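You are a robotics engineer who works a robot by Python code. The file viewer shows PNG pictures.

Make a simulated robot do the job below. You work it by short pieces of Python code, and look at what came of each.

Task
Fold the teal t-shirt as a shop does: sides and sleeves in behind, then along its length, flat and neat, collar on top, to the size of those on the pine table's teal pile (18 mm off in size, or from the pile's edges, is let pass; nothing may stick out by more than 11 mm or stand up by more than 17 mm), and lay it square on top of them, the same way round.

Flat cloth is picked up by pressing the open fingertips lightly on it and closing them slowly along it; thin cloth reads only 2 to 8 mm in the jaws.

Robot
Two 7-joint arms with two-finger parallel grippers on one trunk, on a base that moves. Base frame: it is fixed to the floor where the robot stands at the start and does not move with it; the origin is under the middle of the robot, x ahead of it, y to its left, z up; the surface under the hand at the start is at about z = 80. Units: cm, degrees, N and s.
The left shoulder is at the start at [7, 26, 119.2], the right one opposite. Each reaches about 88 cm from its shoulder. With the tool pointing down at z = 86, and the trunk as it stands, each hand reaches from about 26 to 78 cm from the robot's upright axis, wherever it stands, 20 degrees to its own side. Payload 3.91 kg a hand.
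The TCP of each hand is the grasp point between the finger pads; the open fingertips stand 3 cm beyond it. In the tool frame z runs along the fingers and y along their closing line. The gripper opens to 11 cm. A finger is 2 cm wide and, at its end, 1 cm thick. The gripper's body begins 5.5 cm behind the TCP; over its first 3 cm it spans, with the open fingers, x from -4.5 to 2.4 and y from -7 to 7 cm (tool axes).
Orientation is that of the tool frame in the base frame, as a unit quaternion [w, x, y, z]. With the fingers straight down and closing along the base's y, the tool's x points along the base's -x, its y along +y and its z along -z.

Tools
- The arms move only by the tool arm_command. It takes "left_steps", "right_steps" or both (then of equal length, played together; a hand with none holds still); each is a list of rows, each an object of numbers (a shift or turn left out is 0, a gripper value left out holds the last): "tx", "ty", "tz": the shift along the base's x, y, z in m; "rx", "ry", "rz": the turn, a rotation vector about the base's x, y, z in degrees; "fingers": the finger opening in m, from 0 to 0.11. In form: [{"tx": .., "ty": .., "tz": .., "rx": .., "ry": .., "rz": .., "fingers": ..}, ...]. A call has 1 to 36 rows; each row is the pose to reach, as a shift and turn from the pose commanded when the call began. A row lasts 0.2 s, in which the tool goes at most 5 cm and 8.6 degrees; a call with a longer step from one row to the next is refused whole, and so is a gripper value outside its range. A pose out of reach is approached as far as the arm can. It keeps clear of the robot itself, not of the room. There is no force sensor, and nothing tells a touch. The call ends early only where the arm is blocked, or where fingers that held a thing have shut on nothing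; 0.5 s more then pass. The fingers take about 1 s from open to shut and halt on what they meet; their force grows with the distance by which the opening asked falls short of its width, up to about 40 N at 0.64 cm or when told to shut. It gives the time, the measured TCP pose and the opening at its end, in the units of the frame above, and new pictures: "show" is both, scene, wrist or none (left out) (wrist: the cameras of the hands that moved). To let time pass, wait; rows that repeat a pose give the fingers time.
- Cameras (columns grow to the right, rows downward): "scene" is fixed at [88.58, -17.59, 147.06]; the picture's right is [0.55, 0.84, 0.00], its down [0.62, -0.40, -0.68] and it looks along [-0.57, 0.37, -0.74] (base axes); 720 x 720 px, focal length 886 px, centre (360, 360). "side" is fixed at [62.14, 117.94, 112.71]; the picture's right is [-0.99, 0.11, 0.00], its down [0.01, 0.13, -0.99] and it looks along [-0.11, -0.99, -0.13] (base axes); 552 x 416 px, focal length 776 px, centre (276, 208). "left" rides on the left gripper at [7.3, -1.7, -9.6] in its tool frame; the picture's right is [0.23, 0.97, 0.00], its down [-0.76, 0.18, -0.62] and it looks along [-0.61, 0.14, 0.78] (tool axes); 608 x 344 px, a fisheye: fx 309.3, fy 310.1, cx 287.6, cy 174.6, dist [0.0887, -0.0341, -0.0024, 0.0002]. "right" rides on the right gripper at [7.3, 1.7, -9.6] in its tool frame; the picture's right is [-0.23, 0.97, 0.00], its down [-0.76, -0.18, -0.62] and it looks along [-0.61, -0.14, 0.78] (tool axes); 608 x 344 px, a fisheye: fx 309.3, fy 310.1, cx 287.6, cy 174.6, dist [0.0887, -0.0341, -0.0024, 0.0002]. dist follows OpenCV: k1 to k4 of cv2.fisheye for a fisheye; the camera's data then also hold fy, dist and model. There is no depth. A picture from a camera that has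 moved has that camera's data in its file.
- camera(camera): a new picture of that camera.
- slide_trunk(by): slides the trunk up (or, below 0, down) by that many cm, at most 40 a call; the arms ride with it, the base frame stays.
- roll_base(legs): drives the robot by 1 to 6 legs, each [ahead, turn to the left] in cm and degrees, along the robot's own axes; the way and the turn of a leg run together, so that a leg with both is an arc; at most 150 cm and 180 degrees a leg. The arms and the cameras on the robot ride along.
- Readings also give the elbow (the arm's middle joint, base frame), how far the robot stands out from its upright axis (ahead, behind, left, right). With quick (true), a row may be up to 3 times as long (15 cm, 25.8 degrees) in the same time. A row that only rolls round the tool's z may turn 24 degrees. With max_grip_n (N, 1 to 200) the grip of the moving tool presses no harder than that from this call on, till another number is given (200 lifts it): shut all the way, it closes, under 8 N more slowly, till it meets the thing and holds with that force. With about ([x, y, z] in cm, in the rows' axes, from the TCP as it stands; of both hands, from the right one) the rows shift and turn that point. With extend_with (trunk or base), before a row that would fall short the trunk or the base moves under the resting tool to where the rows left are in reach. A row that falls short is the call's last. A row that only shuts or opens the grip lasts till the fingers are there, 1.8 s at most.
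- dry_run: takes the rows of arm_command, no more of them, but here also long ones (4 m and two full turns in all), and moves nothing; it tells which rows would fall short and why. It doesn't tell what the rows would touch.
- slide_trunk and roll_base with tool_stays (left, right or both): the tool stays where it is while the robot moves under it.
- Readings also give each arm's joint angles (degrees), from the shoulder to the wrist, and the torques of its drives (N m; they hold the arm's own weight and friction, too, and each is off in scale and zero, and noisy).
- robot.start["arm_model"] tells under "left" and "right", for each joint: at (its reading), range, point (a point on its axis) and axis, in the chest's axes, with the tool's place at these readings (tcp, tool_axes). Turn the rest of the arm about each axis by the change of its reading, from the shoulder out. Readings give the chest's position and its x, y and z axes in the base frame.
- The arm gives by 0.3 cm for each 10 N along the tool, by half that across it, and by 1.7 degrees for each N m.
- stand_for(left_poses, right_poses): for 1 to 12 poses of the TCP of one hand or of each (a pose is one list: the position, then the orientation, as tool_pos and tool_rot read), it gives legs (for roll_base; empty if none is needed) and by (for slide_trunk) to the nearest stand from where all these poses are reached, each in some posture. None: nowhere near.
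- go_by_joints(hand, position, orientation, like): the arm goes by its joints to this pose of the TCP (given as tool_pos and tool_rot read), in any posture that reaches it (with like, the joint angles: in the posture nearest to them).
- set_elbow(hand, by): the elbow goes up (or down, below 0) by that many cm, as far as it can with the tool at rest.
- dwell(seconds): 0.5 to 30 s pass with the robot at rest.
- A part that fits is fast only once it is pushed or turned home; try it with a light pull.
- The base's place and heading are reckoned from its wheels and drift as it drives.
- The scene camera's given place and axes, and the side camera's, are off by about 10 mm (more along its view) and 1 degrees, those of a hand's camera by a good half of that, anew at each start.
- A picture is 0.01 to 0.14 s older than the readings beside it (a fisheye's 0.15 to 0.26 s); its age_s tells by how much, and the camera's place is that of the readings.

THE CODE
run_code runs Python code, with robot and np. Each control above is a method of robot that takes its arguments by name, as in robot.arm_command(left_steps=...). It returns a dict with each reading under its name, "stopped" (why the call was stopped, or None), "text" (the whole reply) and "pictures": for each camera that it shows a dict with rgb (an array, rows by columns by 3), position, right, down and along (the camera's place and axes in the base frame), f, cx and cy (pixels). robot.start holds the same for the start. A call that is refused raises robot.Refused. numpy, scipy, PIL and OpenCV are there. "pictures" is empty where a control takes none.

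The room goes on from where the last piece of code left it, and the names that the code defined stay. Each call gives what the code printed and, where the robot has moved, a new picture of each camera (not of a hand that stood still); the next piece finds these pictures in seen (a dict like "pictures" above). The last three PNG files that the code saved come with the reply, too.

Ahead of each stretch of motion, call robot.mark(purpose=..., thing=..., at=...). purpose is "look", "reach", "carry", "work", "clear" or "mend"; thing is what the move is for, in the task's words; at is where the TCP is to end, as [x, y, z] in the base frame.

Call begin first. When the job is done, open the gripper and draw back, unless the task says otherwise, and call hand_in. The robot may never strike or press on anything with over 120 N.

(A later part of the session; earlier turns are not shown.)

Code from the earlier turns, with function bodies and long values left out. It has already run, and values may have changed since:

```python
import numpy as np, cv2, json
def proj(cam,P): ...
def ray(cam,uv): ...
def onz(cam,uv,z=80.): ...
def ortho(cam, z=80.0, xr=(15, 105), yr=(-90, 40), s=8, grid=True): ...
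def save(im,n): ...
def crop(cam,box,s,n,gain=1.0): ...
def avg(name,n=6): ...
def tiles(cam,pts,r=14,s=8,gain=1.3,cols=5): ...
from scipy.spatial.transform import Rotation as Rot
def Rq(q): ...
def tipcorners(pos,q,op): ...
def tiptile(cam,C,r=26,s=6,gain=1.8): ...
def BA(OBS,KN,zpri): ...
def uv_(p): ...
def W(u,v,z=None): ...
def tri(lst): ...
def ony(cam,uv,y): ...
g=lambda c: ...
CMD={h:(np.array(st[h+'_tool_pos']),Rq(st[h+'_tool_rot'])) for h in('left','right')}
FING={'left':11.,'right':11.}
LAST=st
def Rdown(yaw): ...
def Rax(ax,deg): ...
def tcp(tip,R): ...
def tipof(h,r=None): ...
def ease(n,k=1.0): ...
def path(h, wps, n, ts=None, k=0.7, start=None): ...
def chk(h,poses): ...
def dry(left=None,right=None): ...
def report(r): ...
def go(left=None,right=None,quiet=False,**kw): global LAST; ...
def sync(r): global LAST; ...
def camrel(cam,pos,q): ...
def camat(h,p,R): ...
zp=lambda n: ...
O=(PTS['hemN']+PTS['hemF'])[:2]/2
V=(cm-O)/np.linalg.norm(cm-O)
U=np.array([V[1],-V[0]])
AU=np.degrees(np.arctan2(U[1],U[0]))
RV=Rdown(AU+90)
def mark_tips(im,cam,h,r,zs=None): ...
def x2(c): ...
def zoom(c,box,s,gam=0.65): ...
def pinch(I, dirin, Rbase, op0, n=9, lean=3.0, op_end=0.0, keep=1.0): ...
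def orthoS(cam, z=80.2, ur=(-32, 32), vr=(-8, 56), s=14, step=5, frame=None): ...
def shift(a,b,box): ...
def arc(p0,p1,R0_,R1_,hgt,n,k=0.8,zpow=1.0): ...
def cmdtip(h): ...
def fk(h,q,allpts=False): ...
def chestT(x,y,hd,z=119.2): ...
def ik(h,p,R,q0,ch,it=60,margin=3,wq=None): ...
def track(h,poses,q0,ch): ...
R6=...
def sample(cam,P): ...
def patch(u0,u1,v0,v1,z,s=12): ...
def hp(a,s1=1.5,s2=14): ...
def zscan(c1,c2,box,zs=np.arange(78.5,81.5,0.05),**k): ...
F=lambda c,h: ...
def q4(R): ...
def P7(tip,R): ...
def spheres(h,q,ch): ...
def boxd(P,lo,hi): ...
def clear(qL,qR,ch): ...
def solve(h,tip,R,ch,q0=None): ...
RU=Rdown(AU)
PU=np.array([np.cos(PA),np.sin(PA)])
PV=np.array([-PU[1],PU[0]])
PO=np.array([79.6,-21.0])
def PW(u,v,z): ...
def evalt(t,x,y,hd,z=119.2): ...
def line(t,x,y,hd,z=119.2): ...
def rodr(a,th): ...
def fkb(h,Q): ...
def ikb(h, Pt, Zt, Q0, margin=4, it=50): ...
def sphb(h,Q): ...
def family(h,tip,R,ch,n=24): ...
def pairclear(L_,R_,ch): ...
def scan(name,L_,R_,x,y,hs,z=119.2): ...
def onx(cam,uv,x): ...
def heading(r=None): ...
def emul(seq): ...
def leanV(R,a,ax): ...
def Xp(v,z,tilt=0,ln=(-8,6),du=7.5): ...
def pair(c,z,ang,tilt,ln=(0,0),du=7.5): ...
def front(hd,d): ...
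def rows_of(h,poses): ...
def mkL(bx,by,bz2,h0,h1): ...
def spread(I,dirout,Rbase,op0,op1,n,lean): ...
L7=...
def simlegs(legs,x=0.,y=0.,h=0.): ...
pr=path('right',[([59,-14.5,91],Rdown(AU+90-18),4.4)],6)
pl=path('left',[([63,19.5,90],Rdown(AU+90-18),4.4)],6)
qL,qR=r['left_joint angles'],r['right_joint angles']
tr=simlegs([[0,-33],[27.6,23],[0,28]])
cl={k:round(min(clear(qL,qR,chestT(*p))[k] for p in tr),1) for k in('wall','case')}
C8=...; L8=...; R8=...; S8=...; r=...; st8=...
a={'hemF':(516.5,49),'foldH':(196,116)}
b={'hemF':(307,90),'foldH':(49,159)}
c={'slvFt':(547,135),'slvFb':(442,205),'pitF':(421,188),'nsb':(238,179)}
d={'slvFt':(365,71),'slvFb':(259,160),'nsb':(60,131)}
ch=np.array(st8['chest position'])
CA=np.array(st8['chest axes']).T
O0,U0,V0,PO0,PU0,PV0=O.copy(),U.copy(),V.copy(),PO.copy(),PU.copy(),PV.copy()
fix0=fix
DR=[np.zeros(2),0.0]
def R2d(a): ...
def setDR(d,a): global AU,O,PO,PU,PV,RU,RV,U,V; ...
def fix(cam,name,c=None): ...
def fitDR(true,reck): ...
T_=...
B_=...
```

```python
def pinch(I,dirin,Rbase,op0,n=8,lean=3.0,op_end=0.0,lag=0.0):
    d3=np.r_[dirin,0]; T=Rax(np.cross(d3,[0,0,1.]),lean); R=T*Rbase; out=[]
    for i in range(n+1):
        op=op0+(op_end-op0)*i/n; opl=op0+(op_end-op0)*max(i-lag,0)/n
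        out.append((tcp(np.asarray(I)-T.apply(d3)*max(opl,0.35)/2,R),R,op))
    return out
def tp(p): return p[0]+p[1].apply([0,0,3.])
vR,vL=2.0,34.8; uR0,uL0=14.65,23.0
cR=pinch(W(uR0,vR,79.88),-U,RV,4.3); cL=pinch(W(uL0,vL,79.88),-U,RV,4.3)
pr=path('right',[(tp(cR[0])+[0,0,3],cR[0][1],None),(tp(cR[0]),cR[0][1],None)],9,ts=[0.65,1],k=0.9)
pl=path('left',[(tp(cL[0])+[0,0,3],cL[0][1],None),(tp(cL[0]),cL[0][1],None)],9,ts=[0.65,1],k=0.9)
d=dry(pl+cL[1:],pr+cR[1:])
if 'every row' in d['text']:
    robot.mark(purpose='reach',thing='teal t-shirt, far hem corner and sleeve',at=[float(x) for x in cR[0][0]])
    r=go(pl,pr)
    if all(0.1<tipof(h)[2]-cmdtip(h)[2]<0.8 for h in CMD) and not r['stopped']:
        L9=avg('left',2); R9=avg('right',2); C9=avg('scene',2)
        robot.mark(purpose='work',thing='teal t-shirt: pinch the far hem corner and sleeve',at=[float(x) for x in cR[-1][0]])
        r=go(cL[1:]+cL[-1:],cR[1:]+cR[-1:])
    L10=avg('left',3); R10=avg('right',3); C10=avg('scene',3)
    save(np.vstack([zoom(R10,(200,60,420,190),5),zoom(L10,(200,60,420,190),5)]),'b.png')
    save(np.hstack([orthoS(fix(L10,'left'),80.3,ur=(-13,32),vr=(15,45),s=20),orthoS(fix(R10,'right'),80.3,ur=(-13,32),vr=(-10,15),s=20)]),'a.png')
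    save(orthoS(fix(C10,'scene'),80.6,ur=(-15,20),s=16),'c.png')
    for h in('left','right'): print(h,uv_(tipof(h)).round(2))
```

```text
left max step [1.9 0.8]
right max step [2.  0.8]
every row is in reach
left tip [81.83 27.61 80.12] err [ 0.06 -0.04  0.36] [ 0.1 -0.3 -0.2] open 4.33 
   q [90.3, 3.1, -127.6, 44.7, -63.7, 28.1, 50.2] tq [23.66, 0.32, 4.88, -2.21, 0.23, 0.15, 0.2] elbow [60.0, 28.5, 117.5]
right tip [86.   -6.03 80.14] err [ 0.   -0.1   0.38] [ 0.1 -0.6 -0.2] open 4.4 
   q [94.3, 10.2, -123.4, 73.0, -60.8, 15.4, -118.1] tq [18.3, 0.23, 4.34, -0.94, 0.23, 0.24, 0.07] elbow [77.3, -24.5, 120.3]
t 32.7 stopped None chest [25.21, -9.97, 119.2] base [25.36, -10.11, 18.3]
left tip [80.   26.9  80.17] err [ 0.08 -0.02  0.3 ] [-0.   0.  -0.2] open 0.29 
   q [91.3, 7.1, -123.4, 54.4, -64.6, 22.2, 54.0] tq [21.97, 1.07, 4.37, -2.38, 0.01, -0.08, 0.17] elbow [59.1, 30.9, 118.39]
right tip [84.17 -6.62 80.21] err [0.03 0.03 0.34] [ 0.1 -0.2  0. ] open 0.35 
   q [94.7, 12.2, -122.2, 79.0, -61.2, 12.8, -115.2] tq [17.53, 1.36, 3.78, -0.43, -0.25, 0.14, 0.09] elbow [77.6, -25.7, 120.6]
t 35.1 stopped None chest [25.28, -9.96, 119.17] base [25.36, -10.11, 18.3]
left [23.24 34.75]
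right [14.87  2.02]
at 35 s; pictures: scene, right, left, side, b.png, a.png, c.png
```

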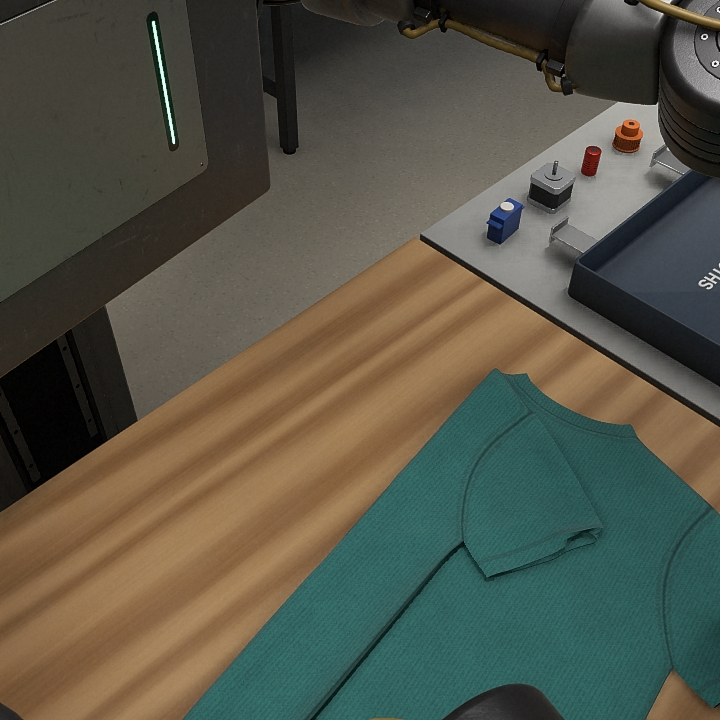

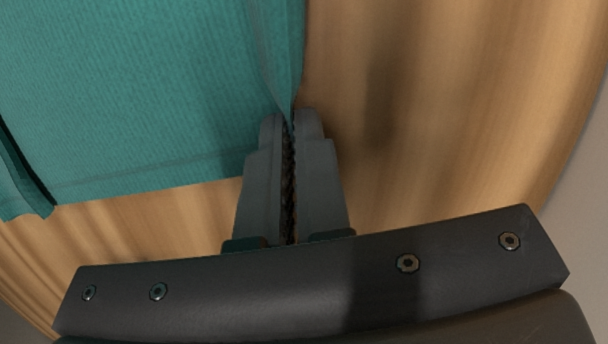

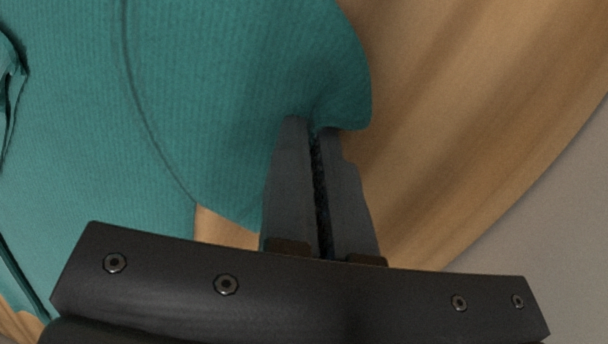

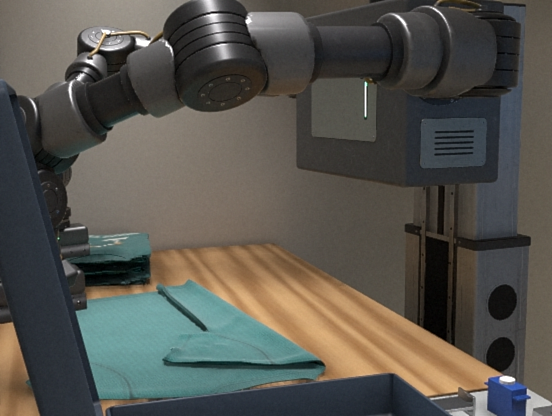

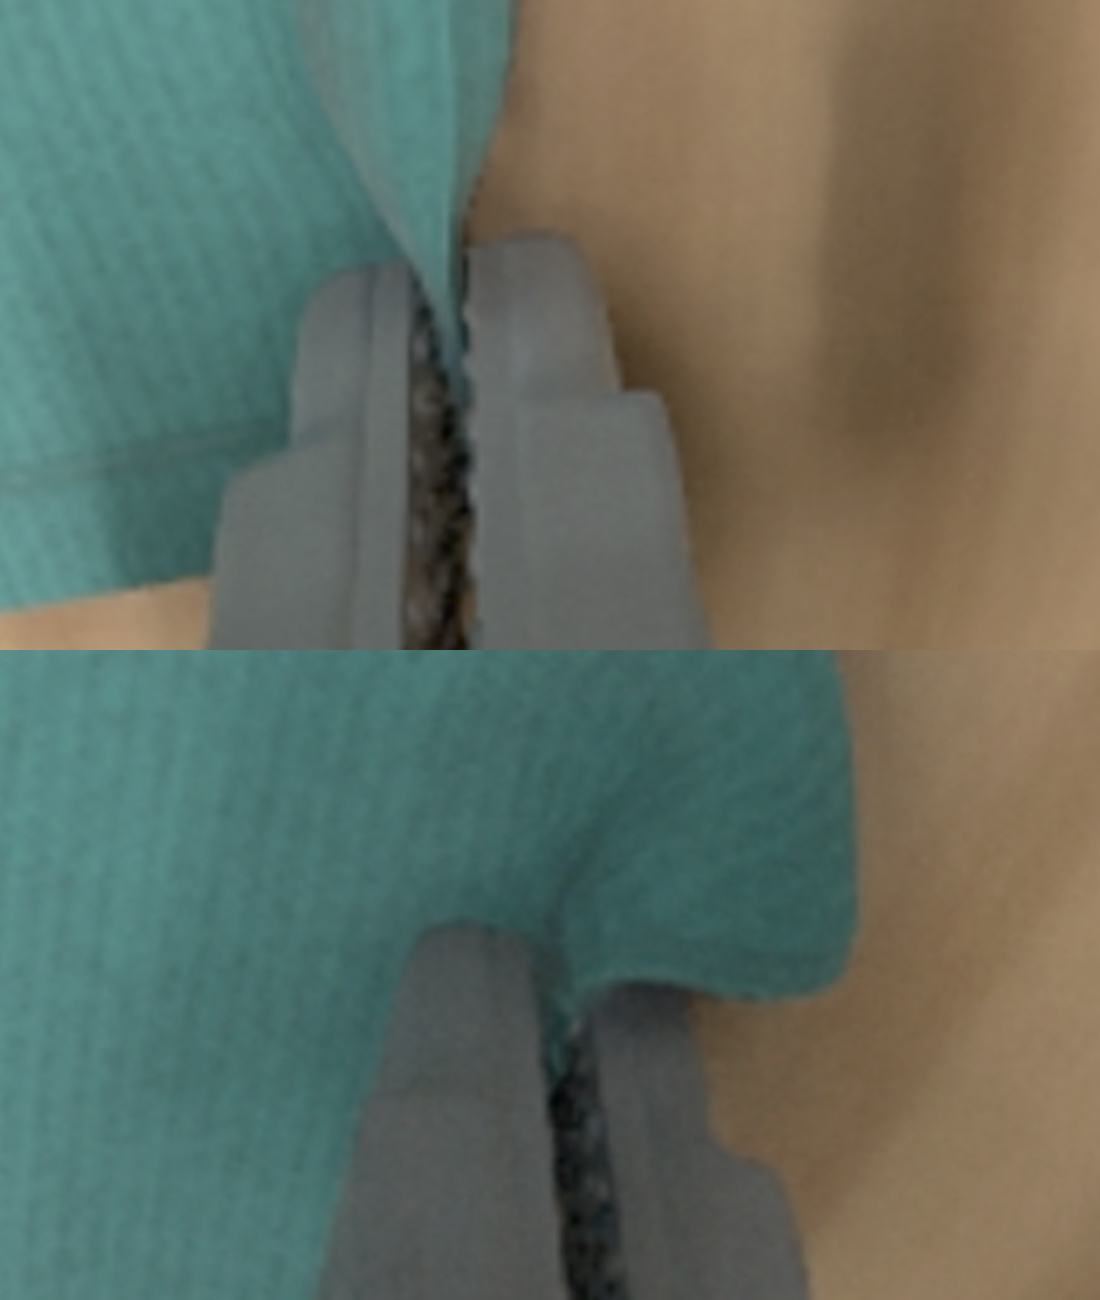

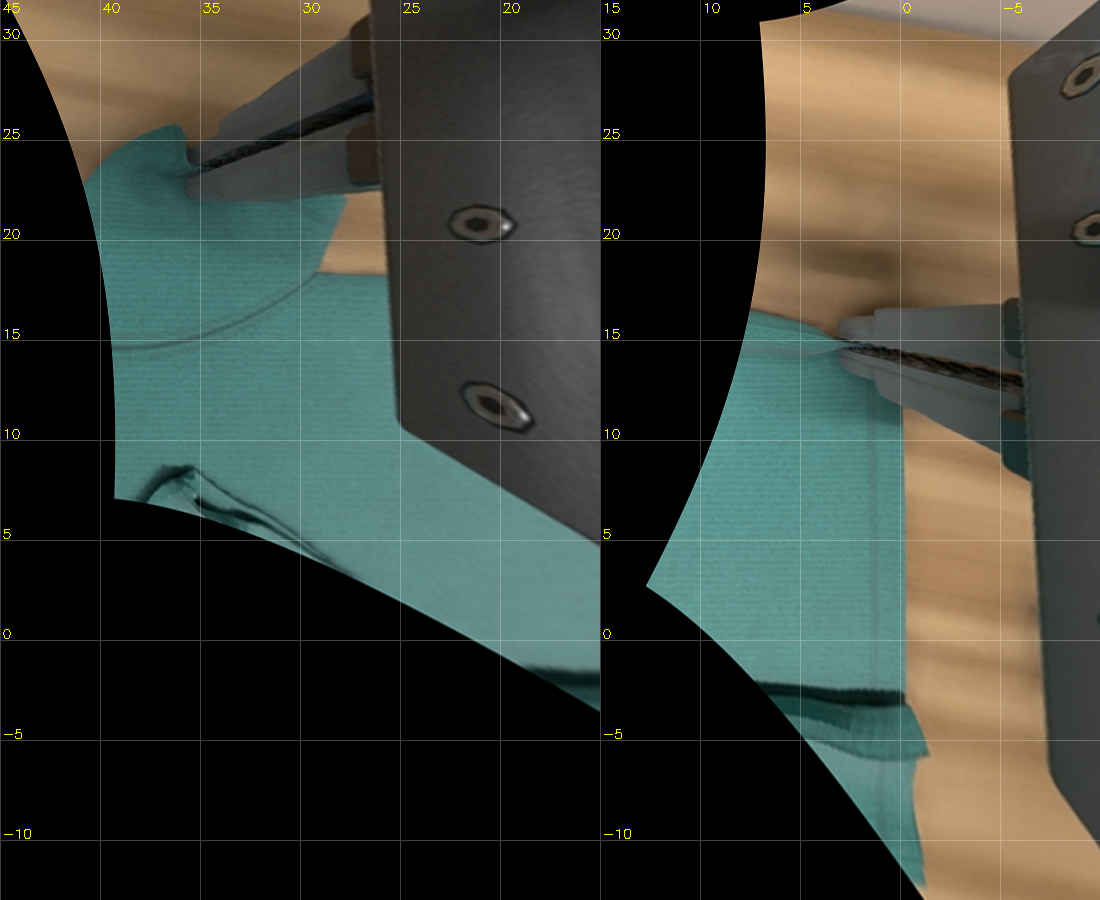

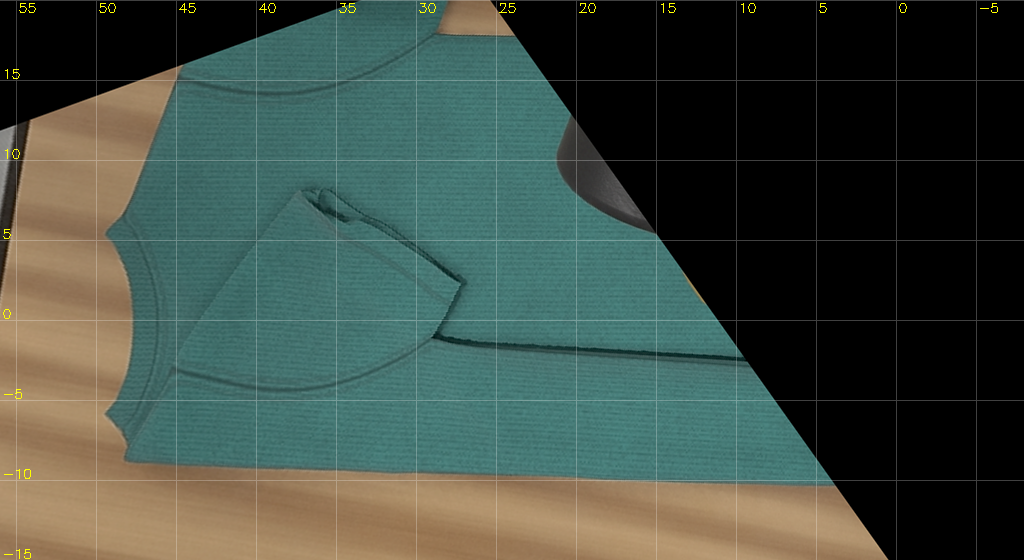

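```python
prA=arc(np.r_[cmdtip('right')[:2],80.1],W(3.4,vR,81.9),CMD['right'][1],Rax(V,-28)*RV,4.3,17,k=0.6)
plA=arc(np.r_[cmdtip('left')[:2],80.1],W(-1.7,vL,82.8),CMD['left'][1],Rax(V,-16)*RV,9.8,17,k=0.6)
d=dry(plA,prA)
if 'every row' in d['text']:
    robot.mark(purpose='work',thing='teal t-shirt: fold the far side and sleeve in',at=[float(x) for x in prA[-1][0]])
    r=go(plA,prA)
    L11=avg('left',3); R11=avg('right',3); C11=avg('scene',3); S11=avg('side',3)
    save(np.hstack([orthoS(fix(L11,'left'),80.7,ur=(-15,15),vr=(15,45),s=20),orthoS(fix(R11,'right'),80.7,ur=(-15,15),vr=(-10,15),s=20)]),'a.png')
    save(orthoS(fix(C11,'scene'),80.7,ur=(-15,20),s=16),'c.png')
    for h in('left','right'): print(h,uv_(tipof(h)).round(2))
```

```text
left max step [3.2 1.5]
right max step [1.5 2.4]
every row is in reach
left tip [56.77 17.77 82.85] err [ 0.   -0.07  0.05] [ 0.1 -0.  -0. ] open 0.29 
   q [99.1, 10.7, -125.5, 138.9, -70.2, -31.2, 127.8] tq [18.05, 1.7, 5.47, 1.34, -0.07, -0.28, 0.2] elbow [58.0, 33.1, 123.3]
right tip [ 73.5  -10.83  81.85] err [ 0.01  0.   -0.05] [-0.1  0.2  0.2] open 0.34 
   q [96.0, 13.8, -126.9, 131.2, -69.3, -44.0, -67.1] tq [17.73, 0.48, 5.33, 1.01, -0.36, -0.39, 0.08] elbow [77.7, -26.9, 121.1]
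t 39.0 stopped None chest [25.41, -9.92, 119.11] base [25.36, -10.11, 18.3]
left [-1.72 34.74]
right [3.4  2.01]
at 39 s; pictures: scene, right, left, side, a.png, c.png
```

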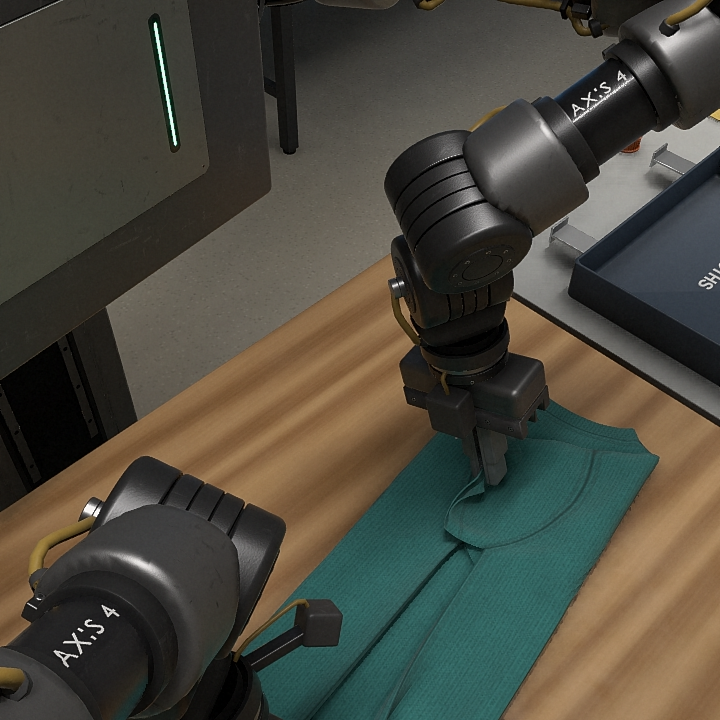

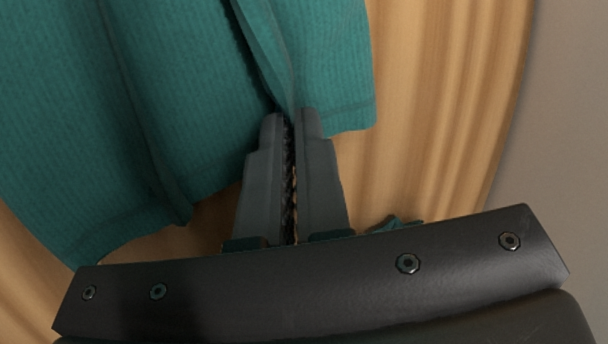

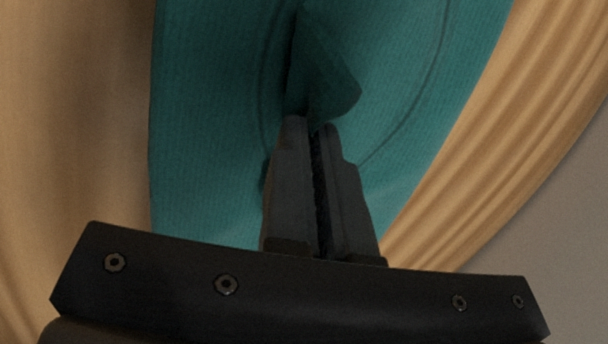

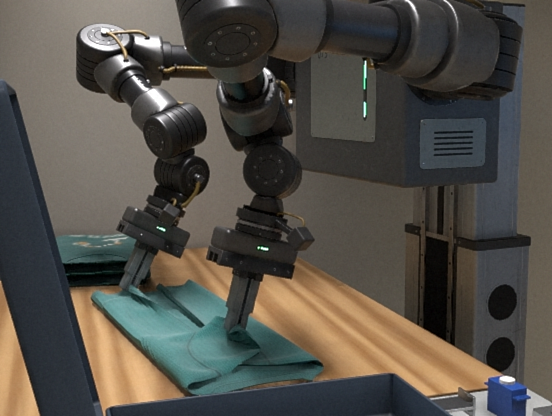

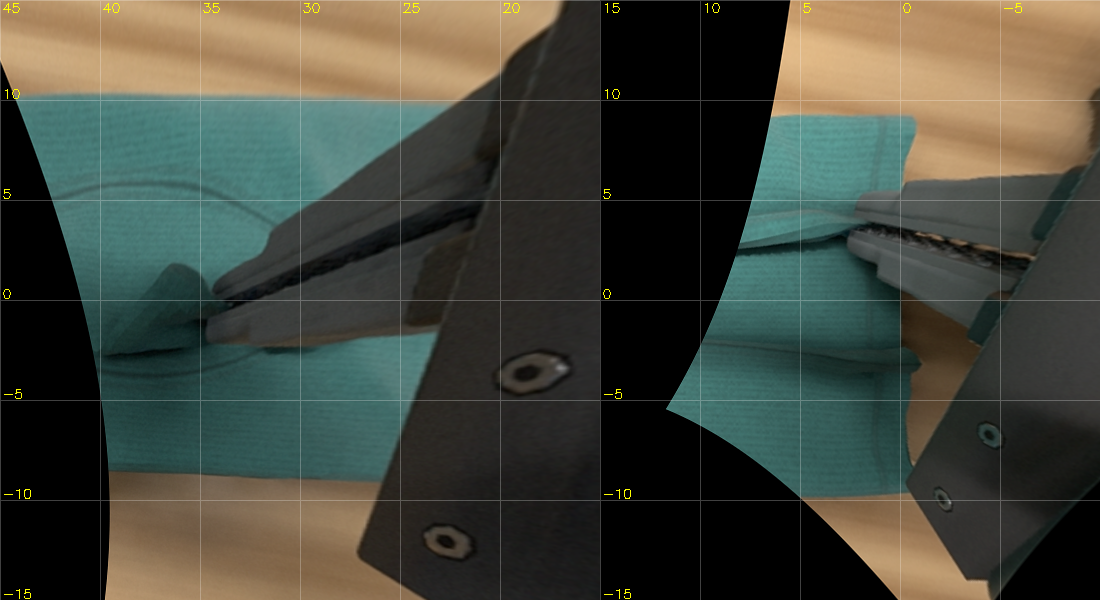

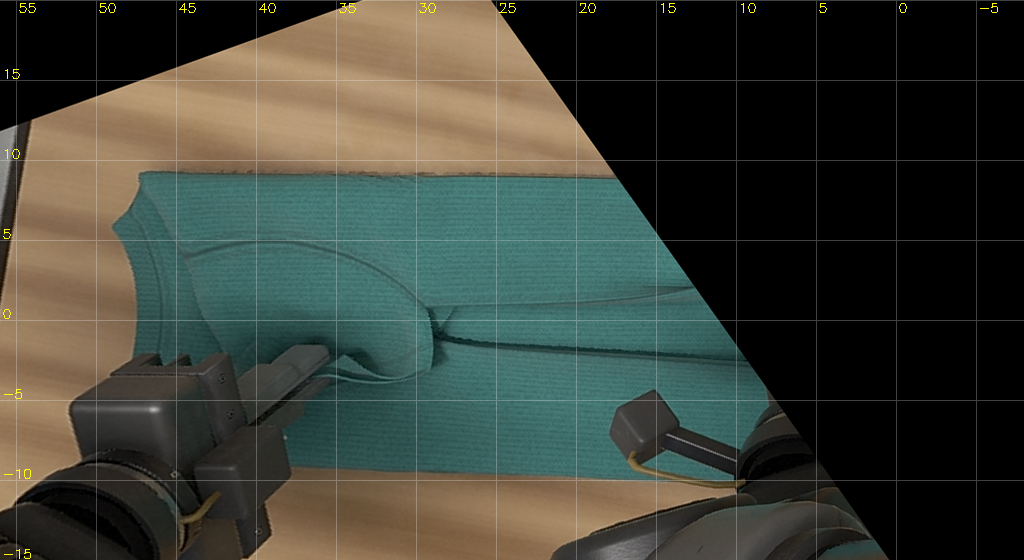

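```python
pl=path('left',[(W(-3.2,vL,82.2),Rax(V,-12)*RV,None)],4,k=0.5); pr=path('right',[(W(3.4,vR,81.55),Rax(V,-24)*RV,None)],4,k=0.5)
pl2=path('left',[(W(-3.9,vL+0.3,82.2),Rax(V,-6)*RV,1.8),(W(-7.0,vL+1.0,82.3),Rax(V,2)*RV,2.4),(W(-8.0,vL,89),RV,4.0)],11,ts=[0.25,0.62,1],k=0.3,start=pl[-1][:2])
pr2=path('right',[(W(2.7,vR,81.6),Rax(V,-14)*RV,1.8),(W(0.3,vR,81.9),Rax(V,-4)*RV,2.2),(W(0.5,vR,89),RV,4.0)],11,ts=[0.25,0.62,1],k=0.3,start=pr[-1][:2])
d=dry(pl+pl2,pr+pr2)
if 'every row' in d['text']:
    go(pl,pr,quiet=True)
    robot.mark(purpose='clear',thing='teal t-shirt, far flap',at=[float(x) for x in pr2[-1][0]])
    r=go(pl2,pr2)
    L12=avg('left',3); R12=avg('right',3); C12=avg('scene',3); S12=avg('side',3)
    save(np.hstack([orthoS(fix(L12,'left'),80.8,ur=(-15,15),vr=(15,45),s=20),orthoS(fix(R12,'right'),80.8,ur=(-15,15),vr=(-10,15),s=20)]),'a.png')
    save(orthoS(fix(C12,'scene'),80.9,ur=(-15,15),s=18),'c.png'); save(zoom(S12,(80,265,340,400),4.5),'b.png')
```

```text
left max step [2.  2.3]
right max step [2.  3.7]
every row is in reach
left tip [50.99 15.61 89.02] err [0.1  0.09 0.02] [ 0.   0.3 -0.1] open 3.98 
   q [122.7, 5.4, -139.5, 143.6, -36.5, -9.5, 121.2] tq [16.36, 2.35, 4.42, 0.82, 0.14, 0.0, 0.21] elbow [54.8, 28.89, 137.6]
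right tip [ 70.81 -12.03  89.01] err [-0.   -0.13  0.01] [ 0.  -0.2  0.2] open 4.05 
   q [107.0, 22.2, -116.2, 124.5, -65.2, 2.1, -84.2] tq [18.44, 0.42, 6.2, -0.88, -0.03, 0.05, 0.06] elbow [77.1, -32.5, 128.4]
t 43.7 stopped None chest [25.42, -9.86, 119.13] base [25.36, -10.11, 18.3]
at 44 s; pictures: scene, right, left, side, a.png, c.png, b.png
```

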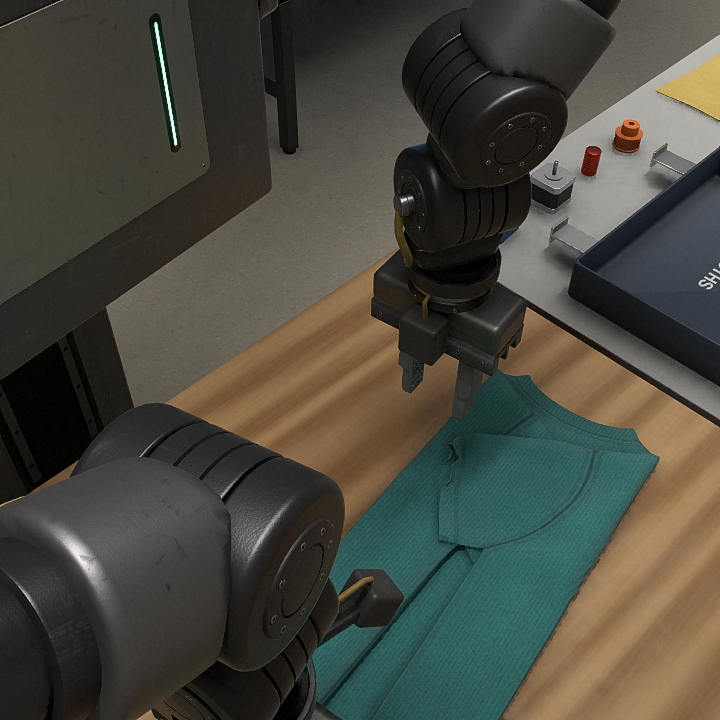

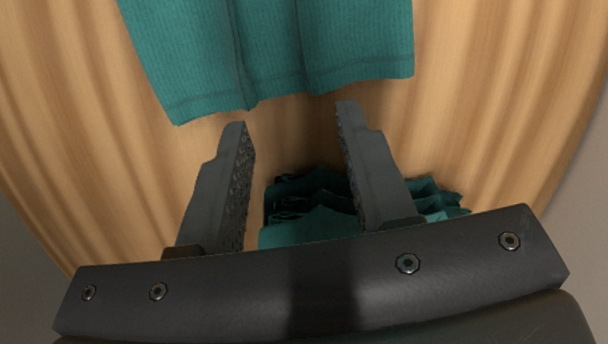

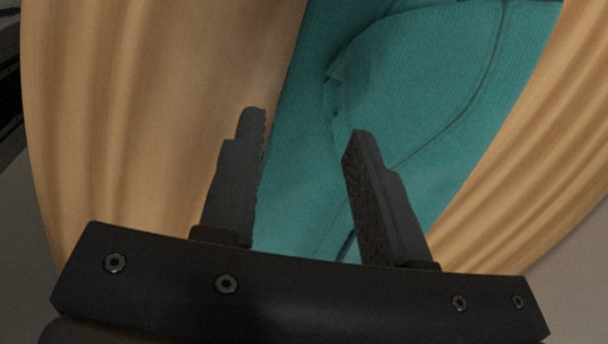

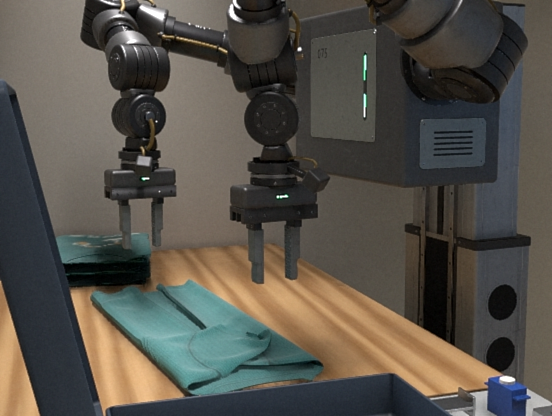

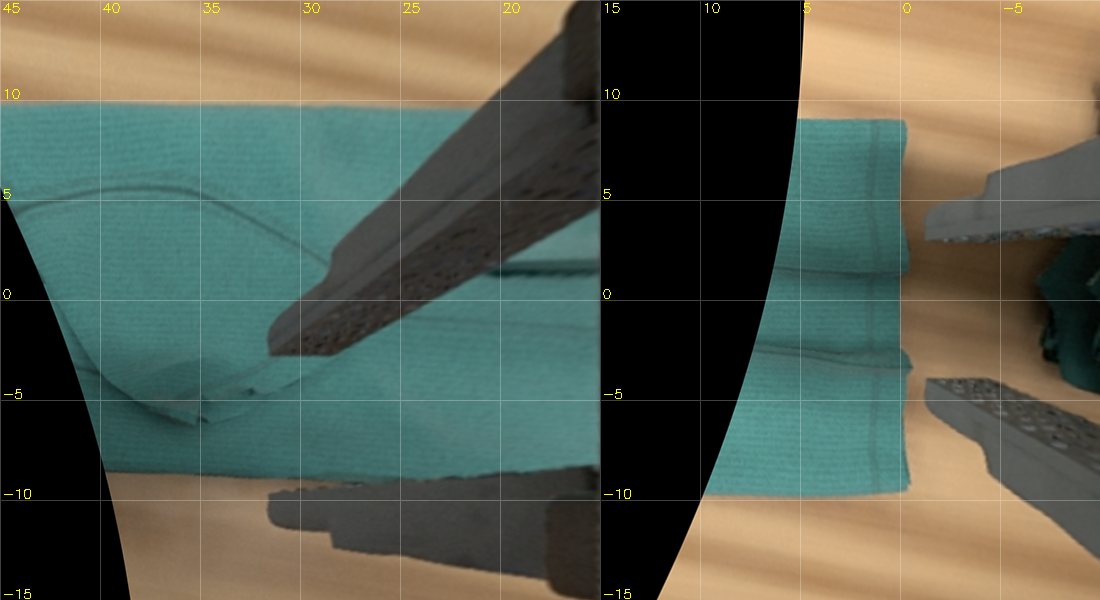

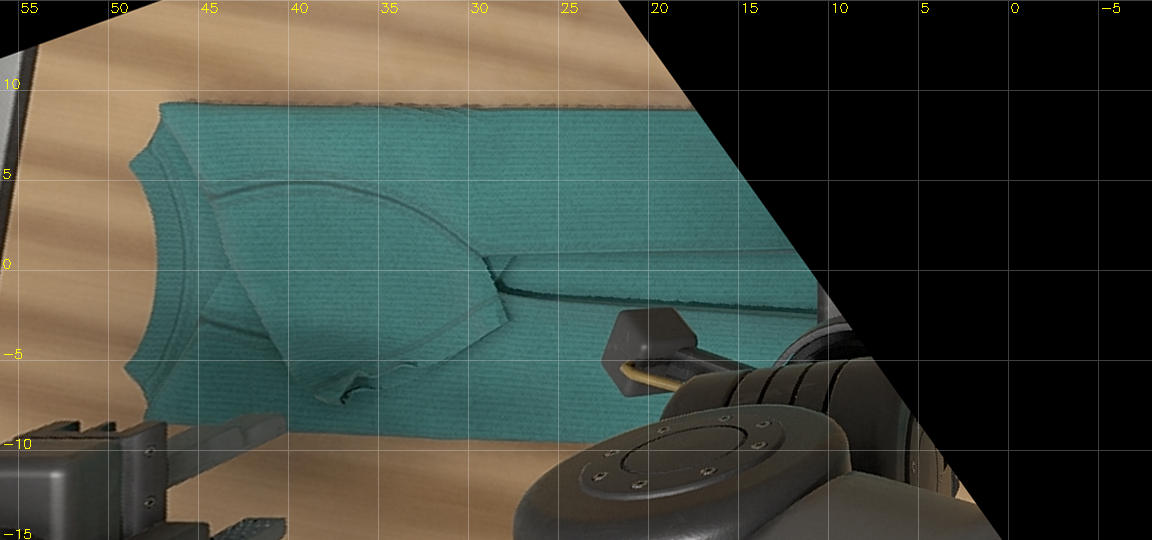

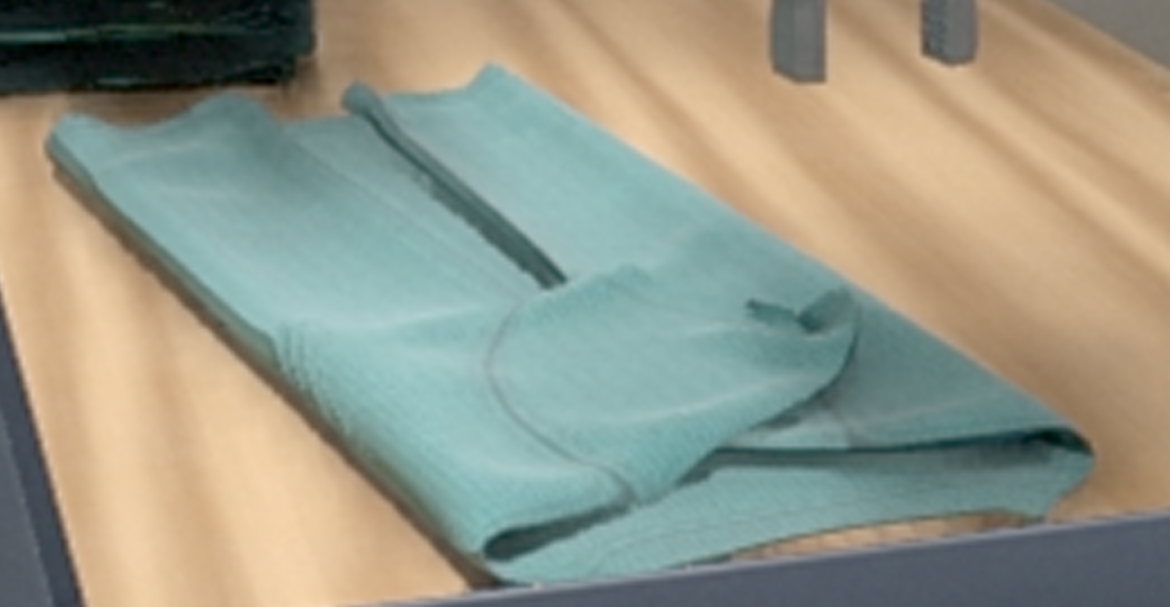

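```python
sp=spread(W(-1.9,35.9,81.0),-U,RV,1.3,6.0,7,4.0)
pl=path('left',[(tp(sp[0])+[0,0,3.2],sp[0][1],1.3),(tp(sp[0]),sp[0][1],1.3)],8,ts=[0.6,1])+sp[1:]
FING['left']=6.0
up=path('left',[(tp(sp[-1])+np.r_[-1.0*V,4],Rax(V,3)*RV,6.0),(W(-4,29,89.5),Rdown(AU+72),5.4)],6,start=sp[-1][:2],k=0.4)
FING['left']=4.0
d=dry(pl+up,None)
if 'every row' in d['text']:
    robot.mark(purpose='work',thing='teal t-shirt: smooth the turned-up sleeve tip',at=[float(x) for x in sp[-1][0]])
    r=go(pl+up,None)
    C13=avg('scene',3); L13=avg('left',3); S13=avg('side',3)
    save(orthoS(fix(C13,'scene'),81.0,ur=(-15,15),s=18),'c.png'); save(zoom(S13,(80,265,340,400),4.5),'b.png')
```

```text
left max step [2.2 5.1]
every row is in reach
left tip [56.81 11.53 89.55] err [ 0.06 -0.07  0.05] [ 0.2 -0.1  0.1] open 5.43 
   q [110.4, 9.6, -116.7, 131.9, -59.9, 0.5, 102.8] tq [18.52, 2.18, 5.94, -0.33, 0.19, -0.03, 0.25] elbow [56.7, 31.7, 131.0]
right tip [ 70.83 -12.07  88.97] err [ 0.02 -0.17 -0.03] [ 0.  -0.2  0.3] open 4.05 
   q [107.0, 22.2, -116.2, 124.4, -65.2, 2.1, -84.2] tq [18.59, 0.76, 6.31, -0.79, 0.03, -0.04, 0.12] elbow [77.1, -32.5, 128.3]
t 48.5 stopped None chest [25.41, -9.91, 119.11] base [25.36, -10.11, 18.3]
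at 48 s; pictures: scene, left, side, c.png, b.png
```

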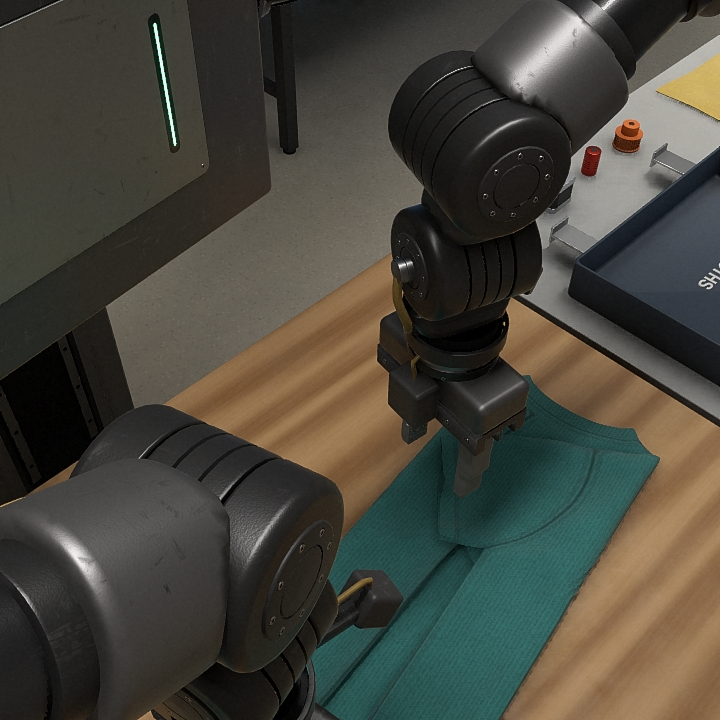

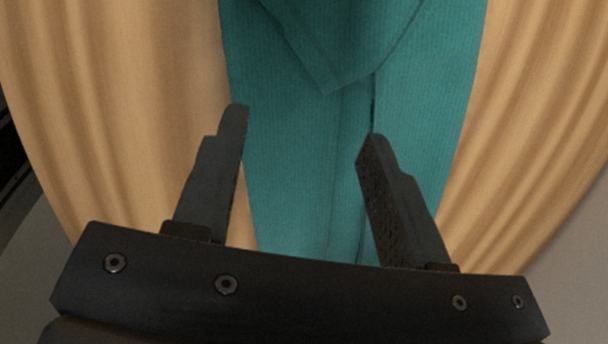

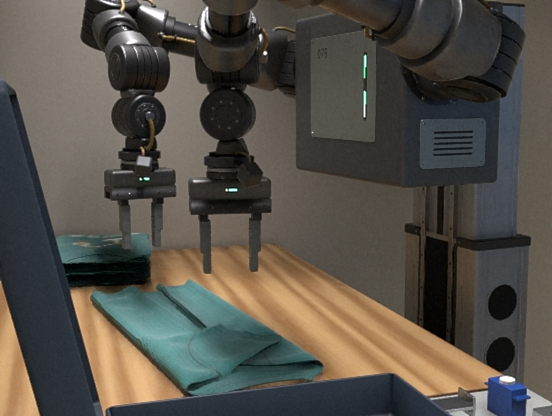

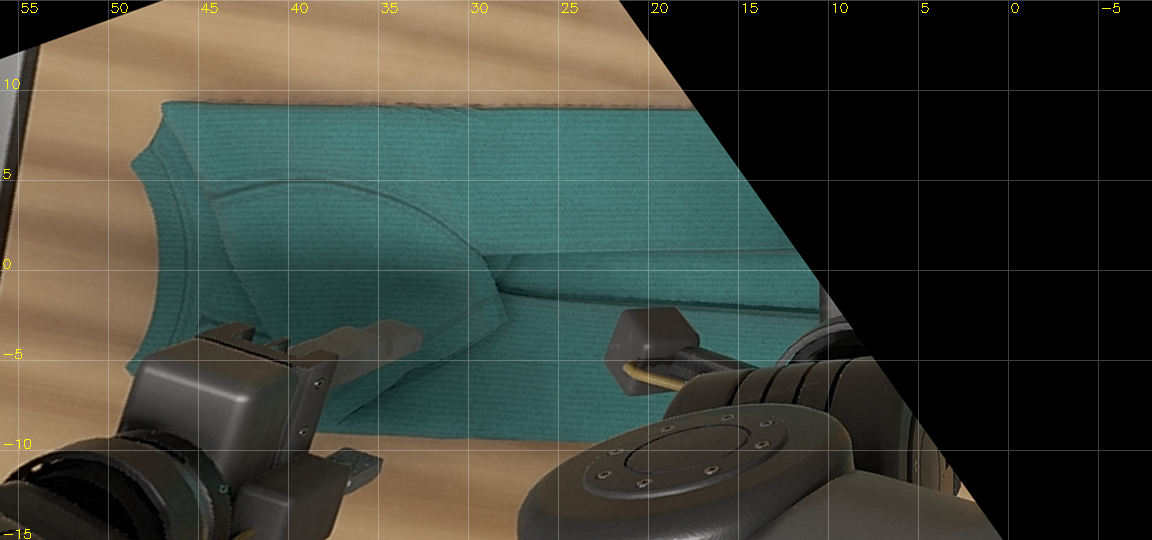

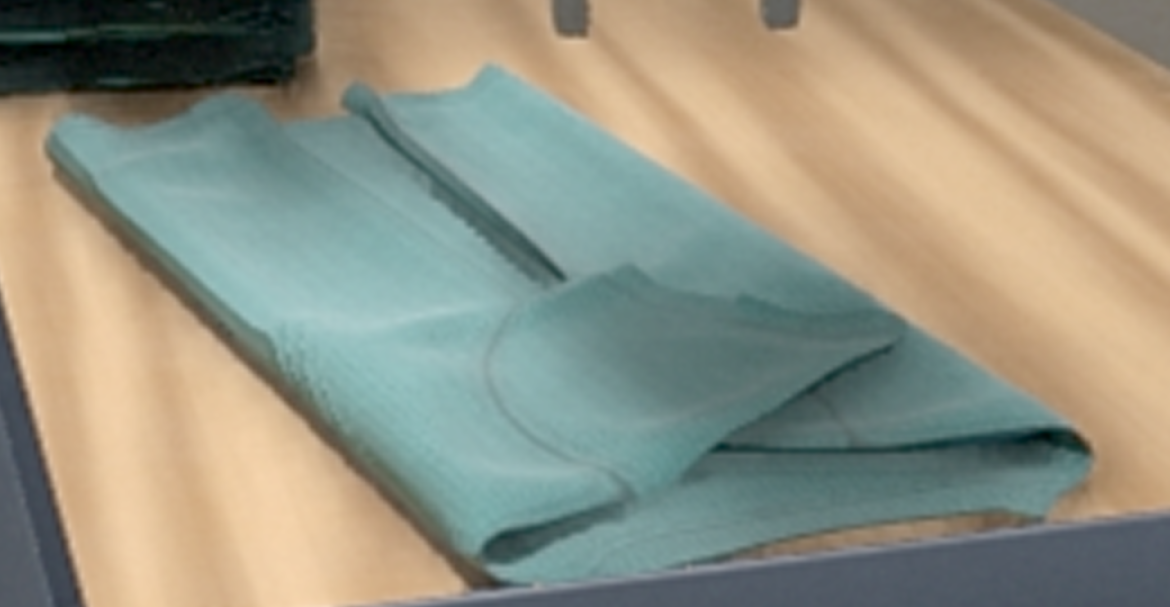

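```python
def scoop(I,dirin,Rbase,op0,dz,phimax,n=8,op_end=0.0,wmin=0.6):
    # inner pad's tip edge stays at I; the outer fingertip runs dz lower, till the lean reaches phimax
    d3=np.r_[dirin,0]; ax=np.cross(d3,[0,0,1.]); out=[]
    for i in range(n+1):
        op=op0+(op_end-op0)*i/n; w=max(op,wmin); ph=np.degrees(np.arcsin(min(dz/w,np.sin(np.radians(phimax)))))
        T=Rax(ax,ph); R=T*Rbase; out.append((tcp(np.asarray(I)-T.apply(d3)*w/2,R),R,op))
    return out
ucH=-0.3; DU=7.0
def hemgrip():
    return (scoop(W(ucH-DU,3.0,80.35),V,Rax(V,-5)*RU,4.4,0.72,15),scoop(W(ucH+DU,3.0,80.35),V,Rax(V,4)*RU,4.4,0.72,15))
hL,hR=hemgrip(); print(hL[-1][1].apply([0,0,1])@np.r_[V,0])
bx,by,bz=25.4,-9.95,119.2
def Xq(v,z,tilt=0,ln=(-5,4),uc_=None,du=None):
    uc_=ucH if uc_ is None else uc_; du=du or DU
    return (W(uc_-du,v,z),Rax(U,-tilt)*Rax(V,ln[0])*RU),(W(uc_+du,v,z),Rax(U,-tilt)*Rax(V,ln[1])*RU)
pre=[((bx,by,18.3,bz),(W(-5,18,89),Rdown(AU+35)),(W(6.7,1,88),Rdown(AU+25))),((bx,by,5,bz),(W(-7.5,8,88),RU),(W(6.7,1,88),RU))]
for hd in(-12,-9,-6,-3,0):
    s=pre+[((bx,by,hd,bz),(tp(hL[i]),hL[i][1]),(tp(hR[i]),hR[i][1])) for i in(0,-1)]+[((bx,by,hd,bz),)+Xq(*a) for a in[(2,86,-10),(4,91,-10),(8,94,-10),(12,96,-12),(16,97,-15)]]
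    print(hd,emul(s)[:420],'\n')
```

```text
0.25783416049629954
-12 right hand would fall short: row 3, 4, 8, 9 (row 3: the arm would meet the other arm; short by 1.1 cm and 1.0 degrees; no clear posture reaches the last pose from here; it does with the tool turned by [9.0, 12.0, -1.0] degrees about the base axes; with extend_with the robot looks for a place from which the rows are in reach) 

-9 every row is in reach 

-6 every row is in reach 

-3 every row is in reach 

0 every row is in reach
at 48 s; pictures: scene, side
```

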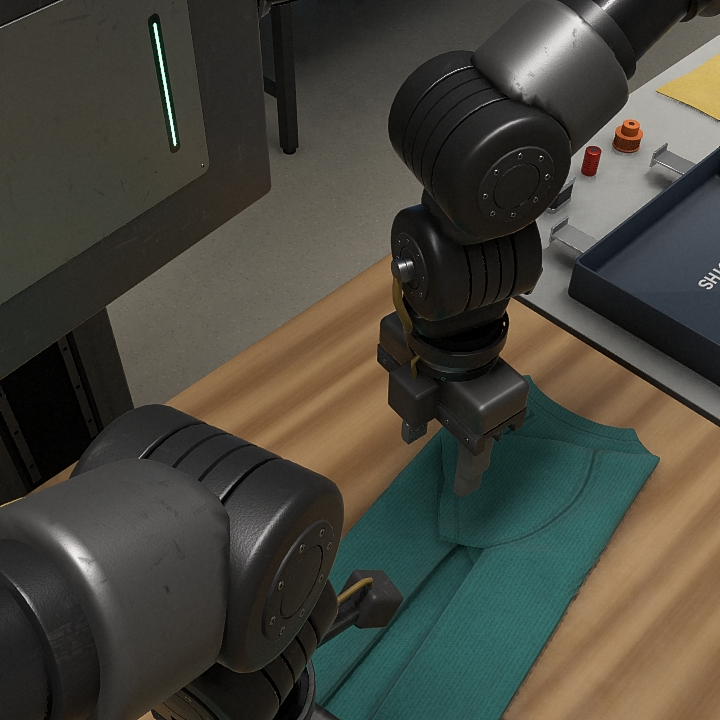

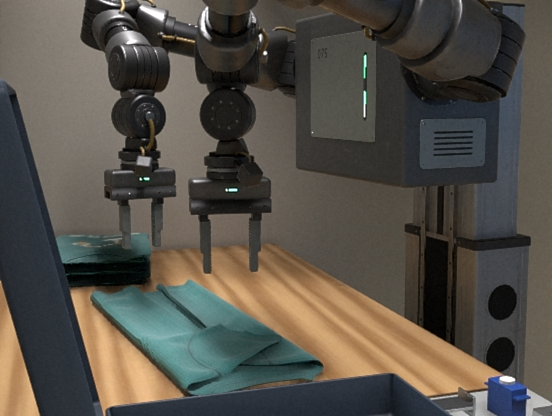

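```python
def short(t):
    import re
    return 'ok' if 'every row' in t else ' ; '.join(re.findall(r'(\w+ hand would fall short: row [\d, ]+\(row \d+: [^;]*; short by [\d.]+ cm)',t)).replace(' hand would fall short','').replace('(1 is at the shoulder)','')
for hd in(2,4,6):
    s=pre+[((bx,by,hd,bz),(tp(hL[i]),hL[i][1]),(tp(hR[i]),hR[i][1])) for i in(0,-1)]+[((bx,by,hd,bz),)+Xq(*a) for a in[(2,86,-10),(4,91,-10),(8,94,-5),(12,96,0),(16,97,0),(19,97,0)]]
    print(hd,short(emul(s)))
for h1,v1,h2,v2,h3 in[(2,13,24,28,48),(2,15,26,29,52),(2,15,28,30,55)]:
    s=pre+[((bx,by,h1,bz),)+Xq(3,81,-15),((bx,by,h1,bz),)+Xq(v1,96,0),((bx,by,h2,bz),)+Xq(v1,96,0),((bx,by,h2,bz),)+Xq(v2,91,5),((bx,by,h3,bz),)+Xq(v2,91,5),((bx,by,h3,bz),)+Xq(38.5,82.5,25),((bx,by,h3,bz),)+Xq(38,81.3,35,uc_=0.6)]
    print(h1,v1,h2,v2,h3,short(emul(s)))
```

```text
2 right: row 10 (row 10: joint 2, 5 at its end ; short by 0.5 cm
4 left: row 4 (row 4: joint 2, 5 at its end ; short by 1.2 cm
6 left: row 3, 4, 5 (row 3: joint 2, 5 at its end ; short by 1.0 cm
2 13 24 28 48 right: row 9 (row 9: joint 2, 5 at its end ; short by 1.3 cm
2 15 26 29 52 right: row 9 (row 9: joint 2, 3, 5 at its end ; short by 0.5 cm
2 15 28 30 55 ok
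at 48 s; pictures: scene, side
```

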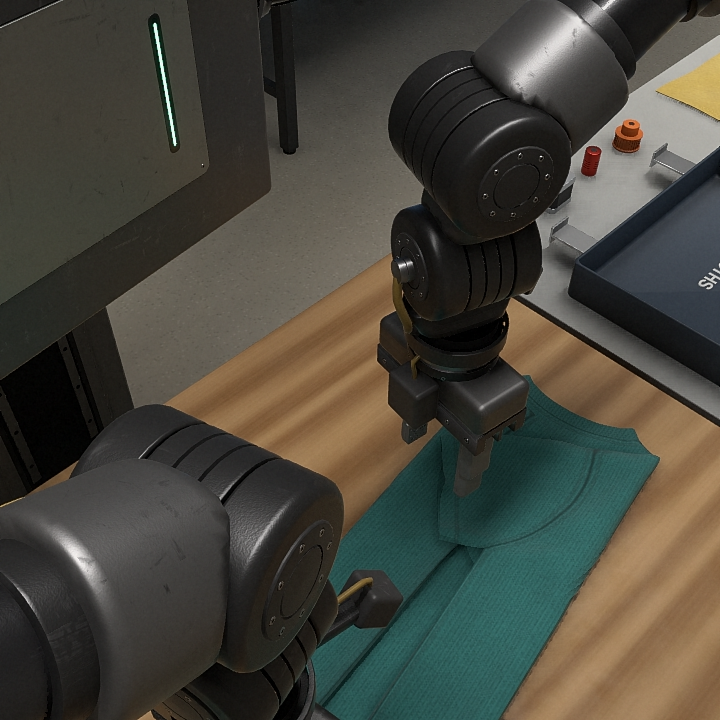

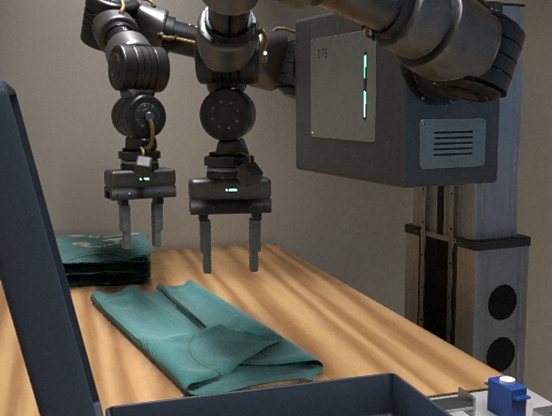

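```python
def about_base(tip,R,deg):
    c=np.r_[LAST['chest position'][:2],0]; T=Rot.from_euler('z',deg,degrees=True); return c+T.apply(np.asarray(tip)-c),T*R
turn=1.0-heading()
hovL=about_base(W(ucH-DU-0.3,2.5,87),Rax(V,-5)*RU,-turn)
pl=path('left',[(hovL[0],hovL[1],4.4)],13); pr=path('right',[(W(ucH+DU+0.3,1.0,87),Rax(V,4)*RU,4.4)],13,k=0.5)
d=dry(pl,pr)
if 'every row' in d['text']:
    robot.mark(purpose='reach',thing='teal t-shirt, hem',at=[float(x) for x in hR[0][0]])
    r=go(pl,pr,quiet=True)
    r=robot.roll_base(legs=[[0,float(turn)]],tool_stays='right'); sync(r); report(r); print(r['text'][:200])
    C14=avg('scene',3); L14=avg('left',3); R14=avg('right',3); S14=avg('side',3)
    save(np.hstack([orthoS(fix(L14,'left'),80.8,ur=(-15,15),vr=(-12,16),s=20),orthoS(fix(R14,'right'),80.8,ur=(-15,15),vr=(-12,16),s=20)]),'a.png')
    for h in('left','right'): print(h,uv_(tipof(h)).round(2))
```

```text
left max step [1.7 5.9]
right max step [0.7 8.9]
every row is in reach
Traceback (most recent call last):
  File "code48", line 10, in <module>
    r=go(pl,pr,quiet=True)
  File "code9", line 56, in go
    r=robot.arm_command(**kw); LAST=r
Refused: row 6 steps farther than a row can; nothing moved
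at 48 s; pictures: scene, side
```

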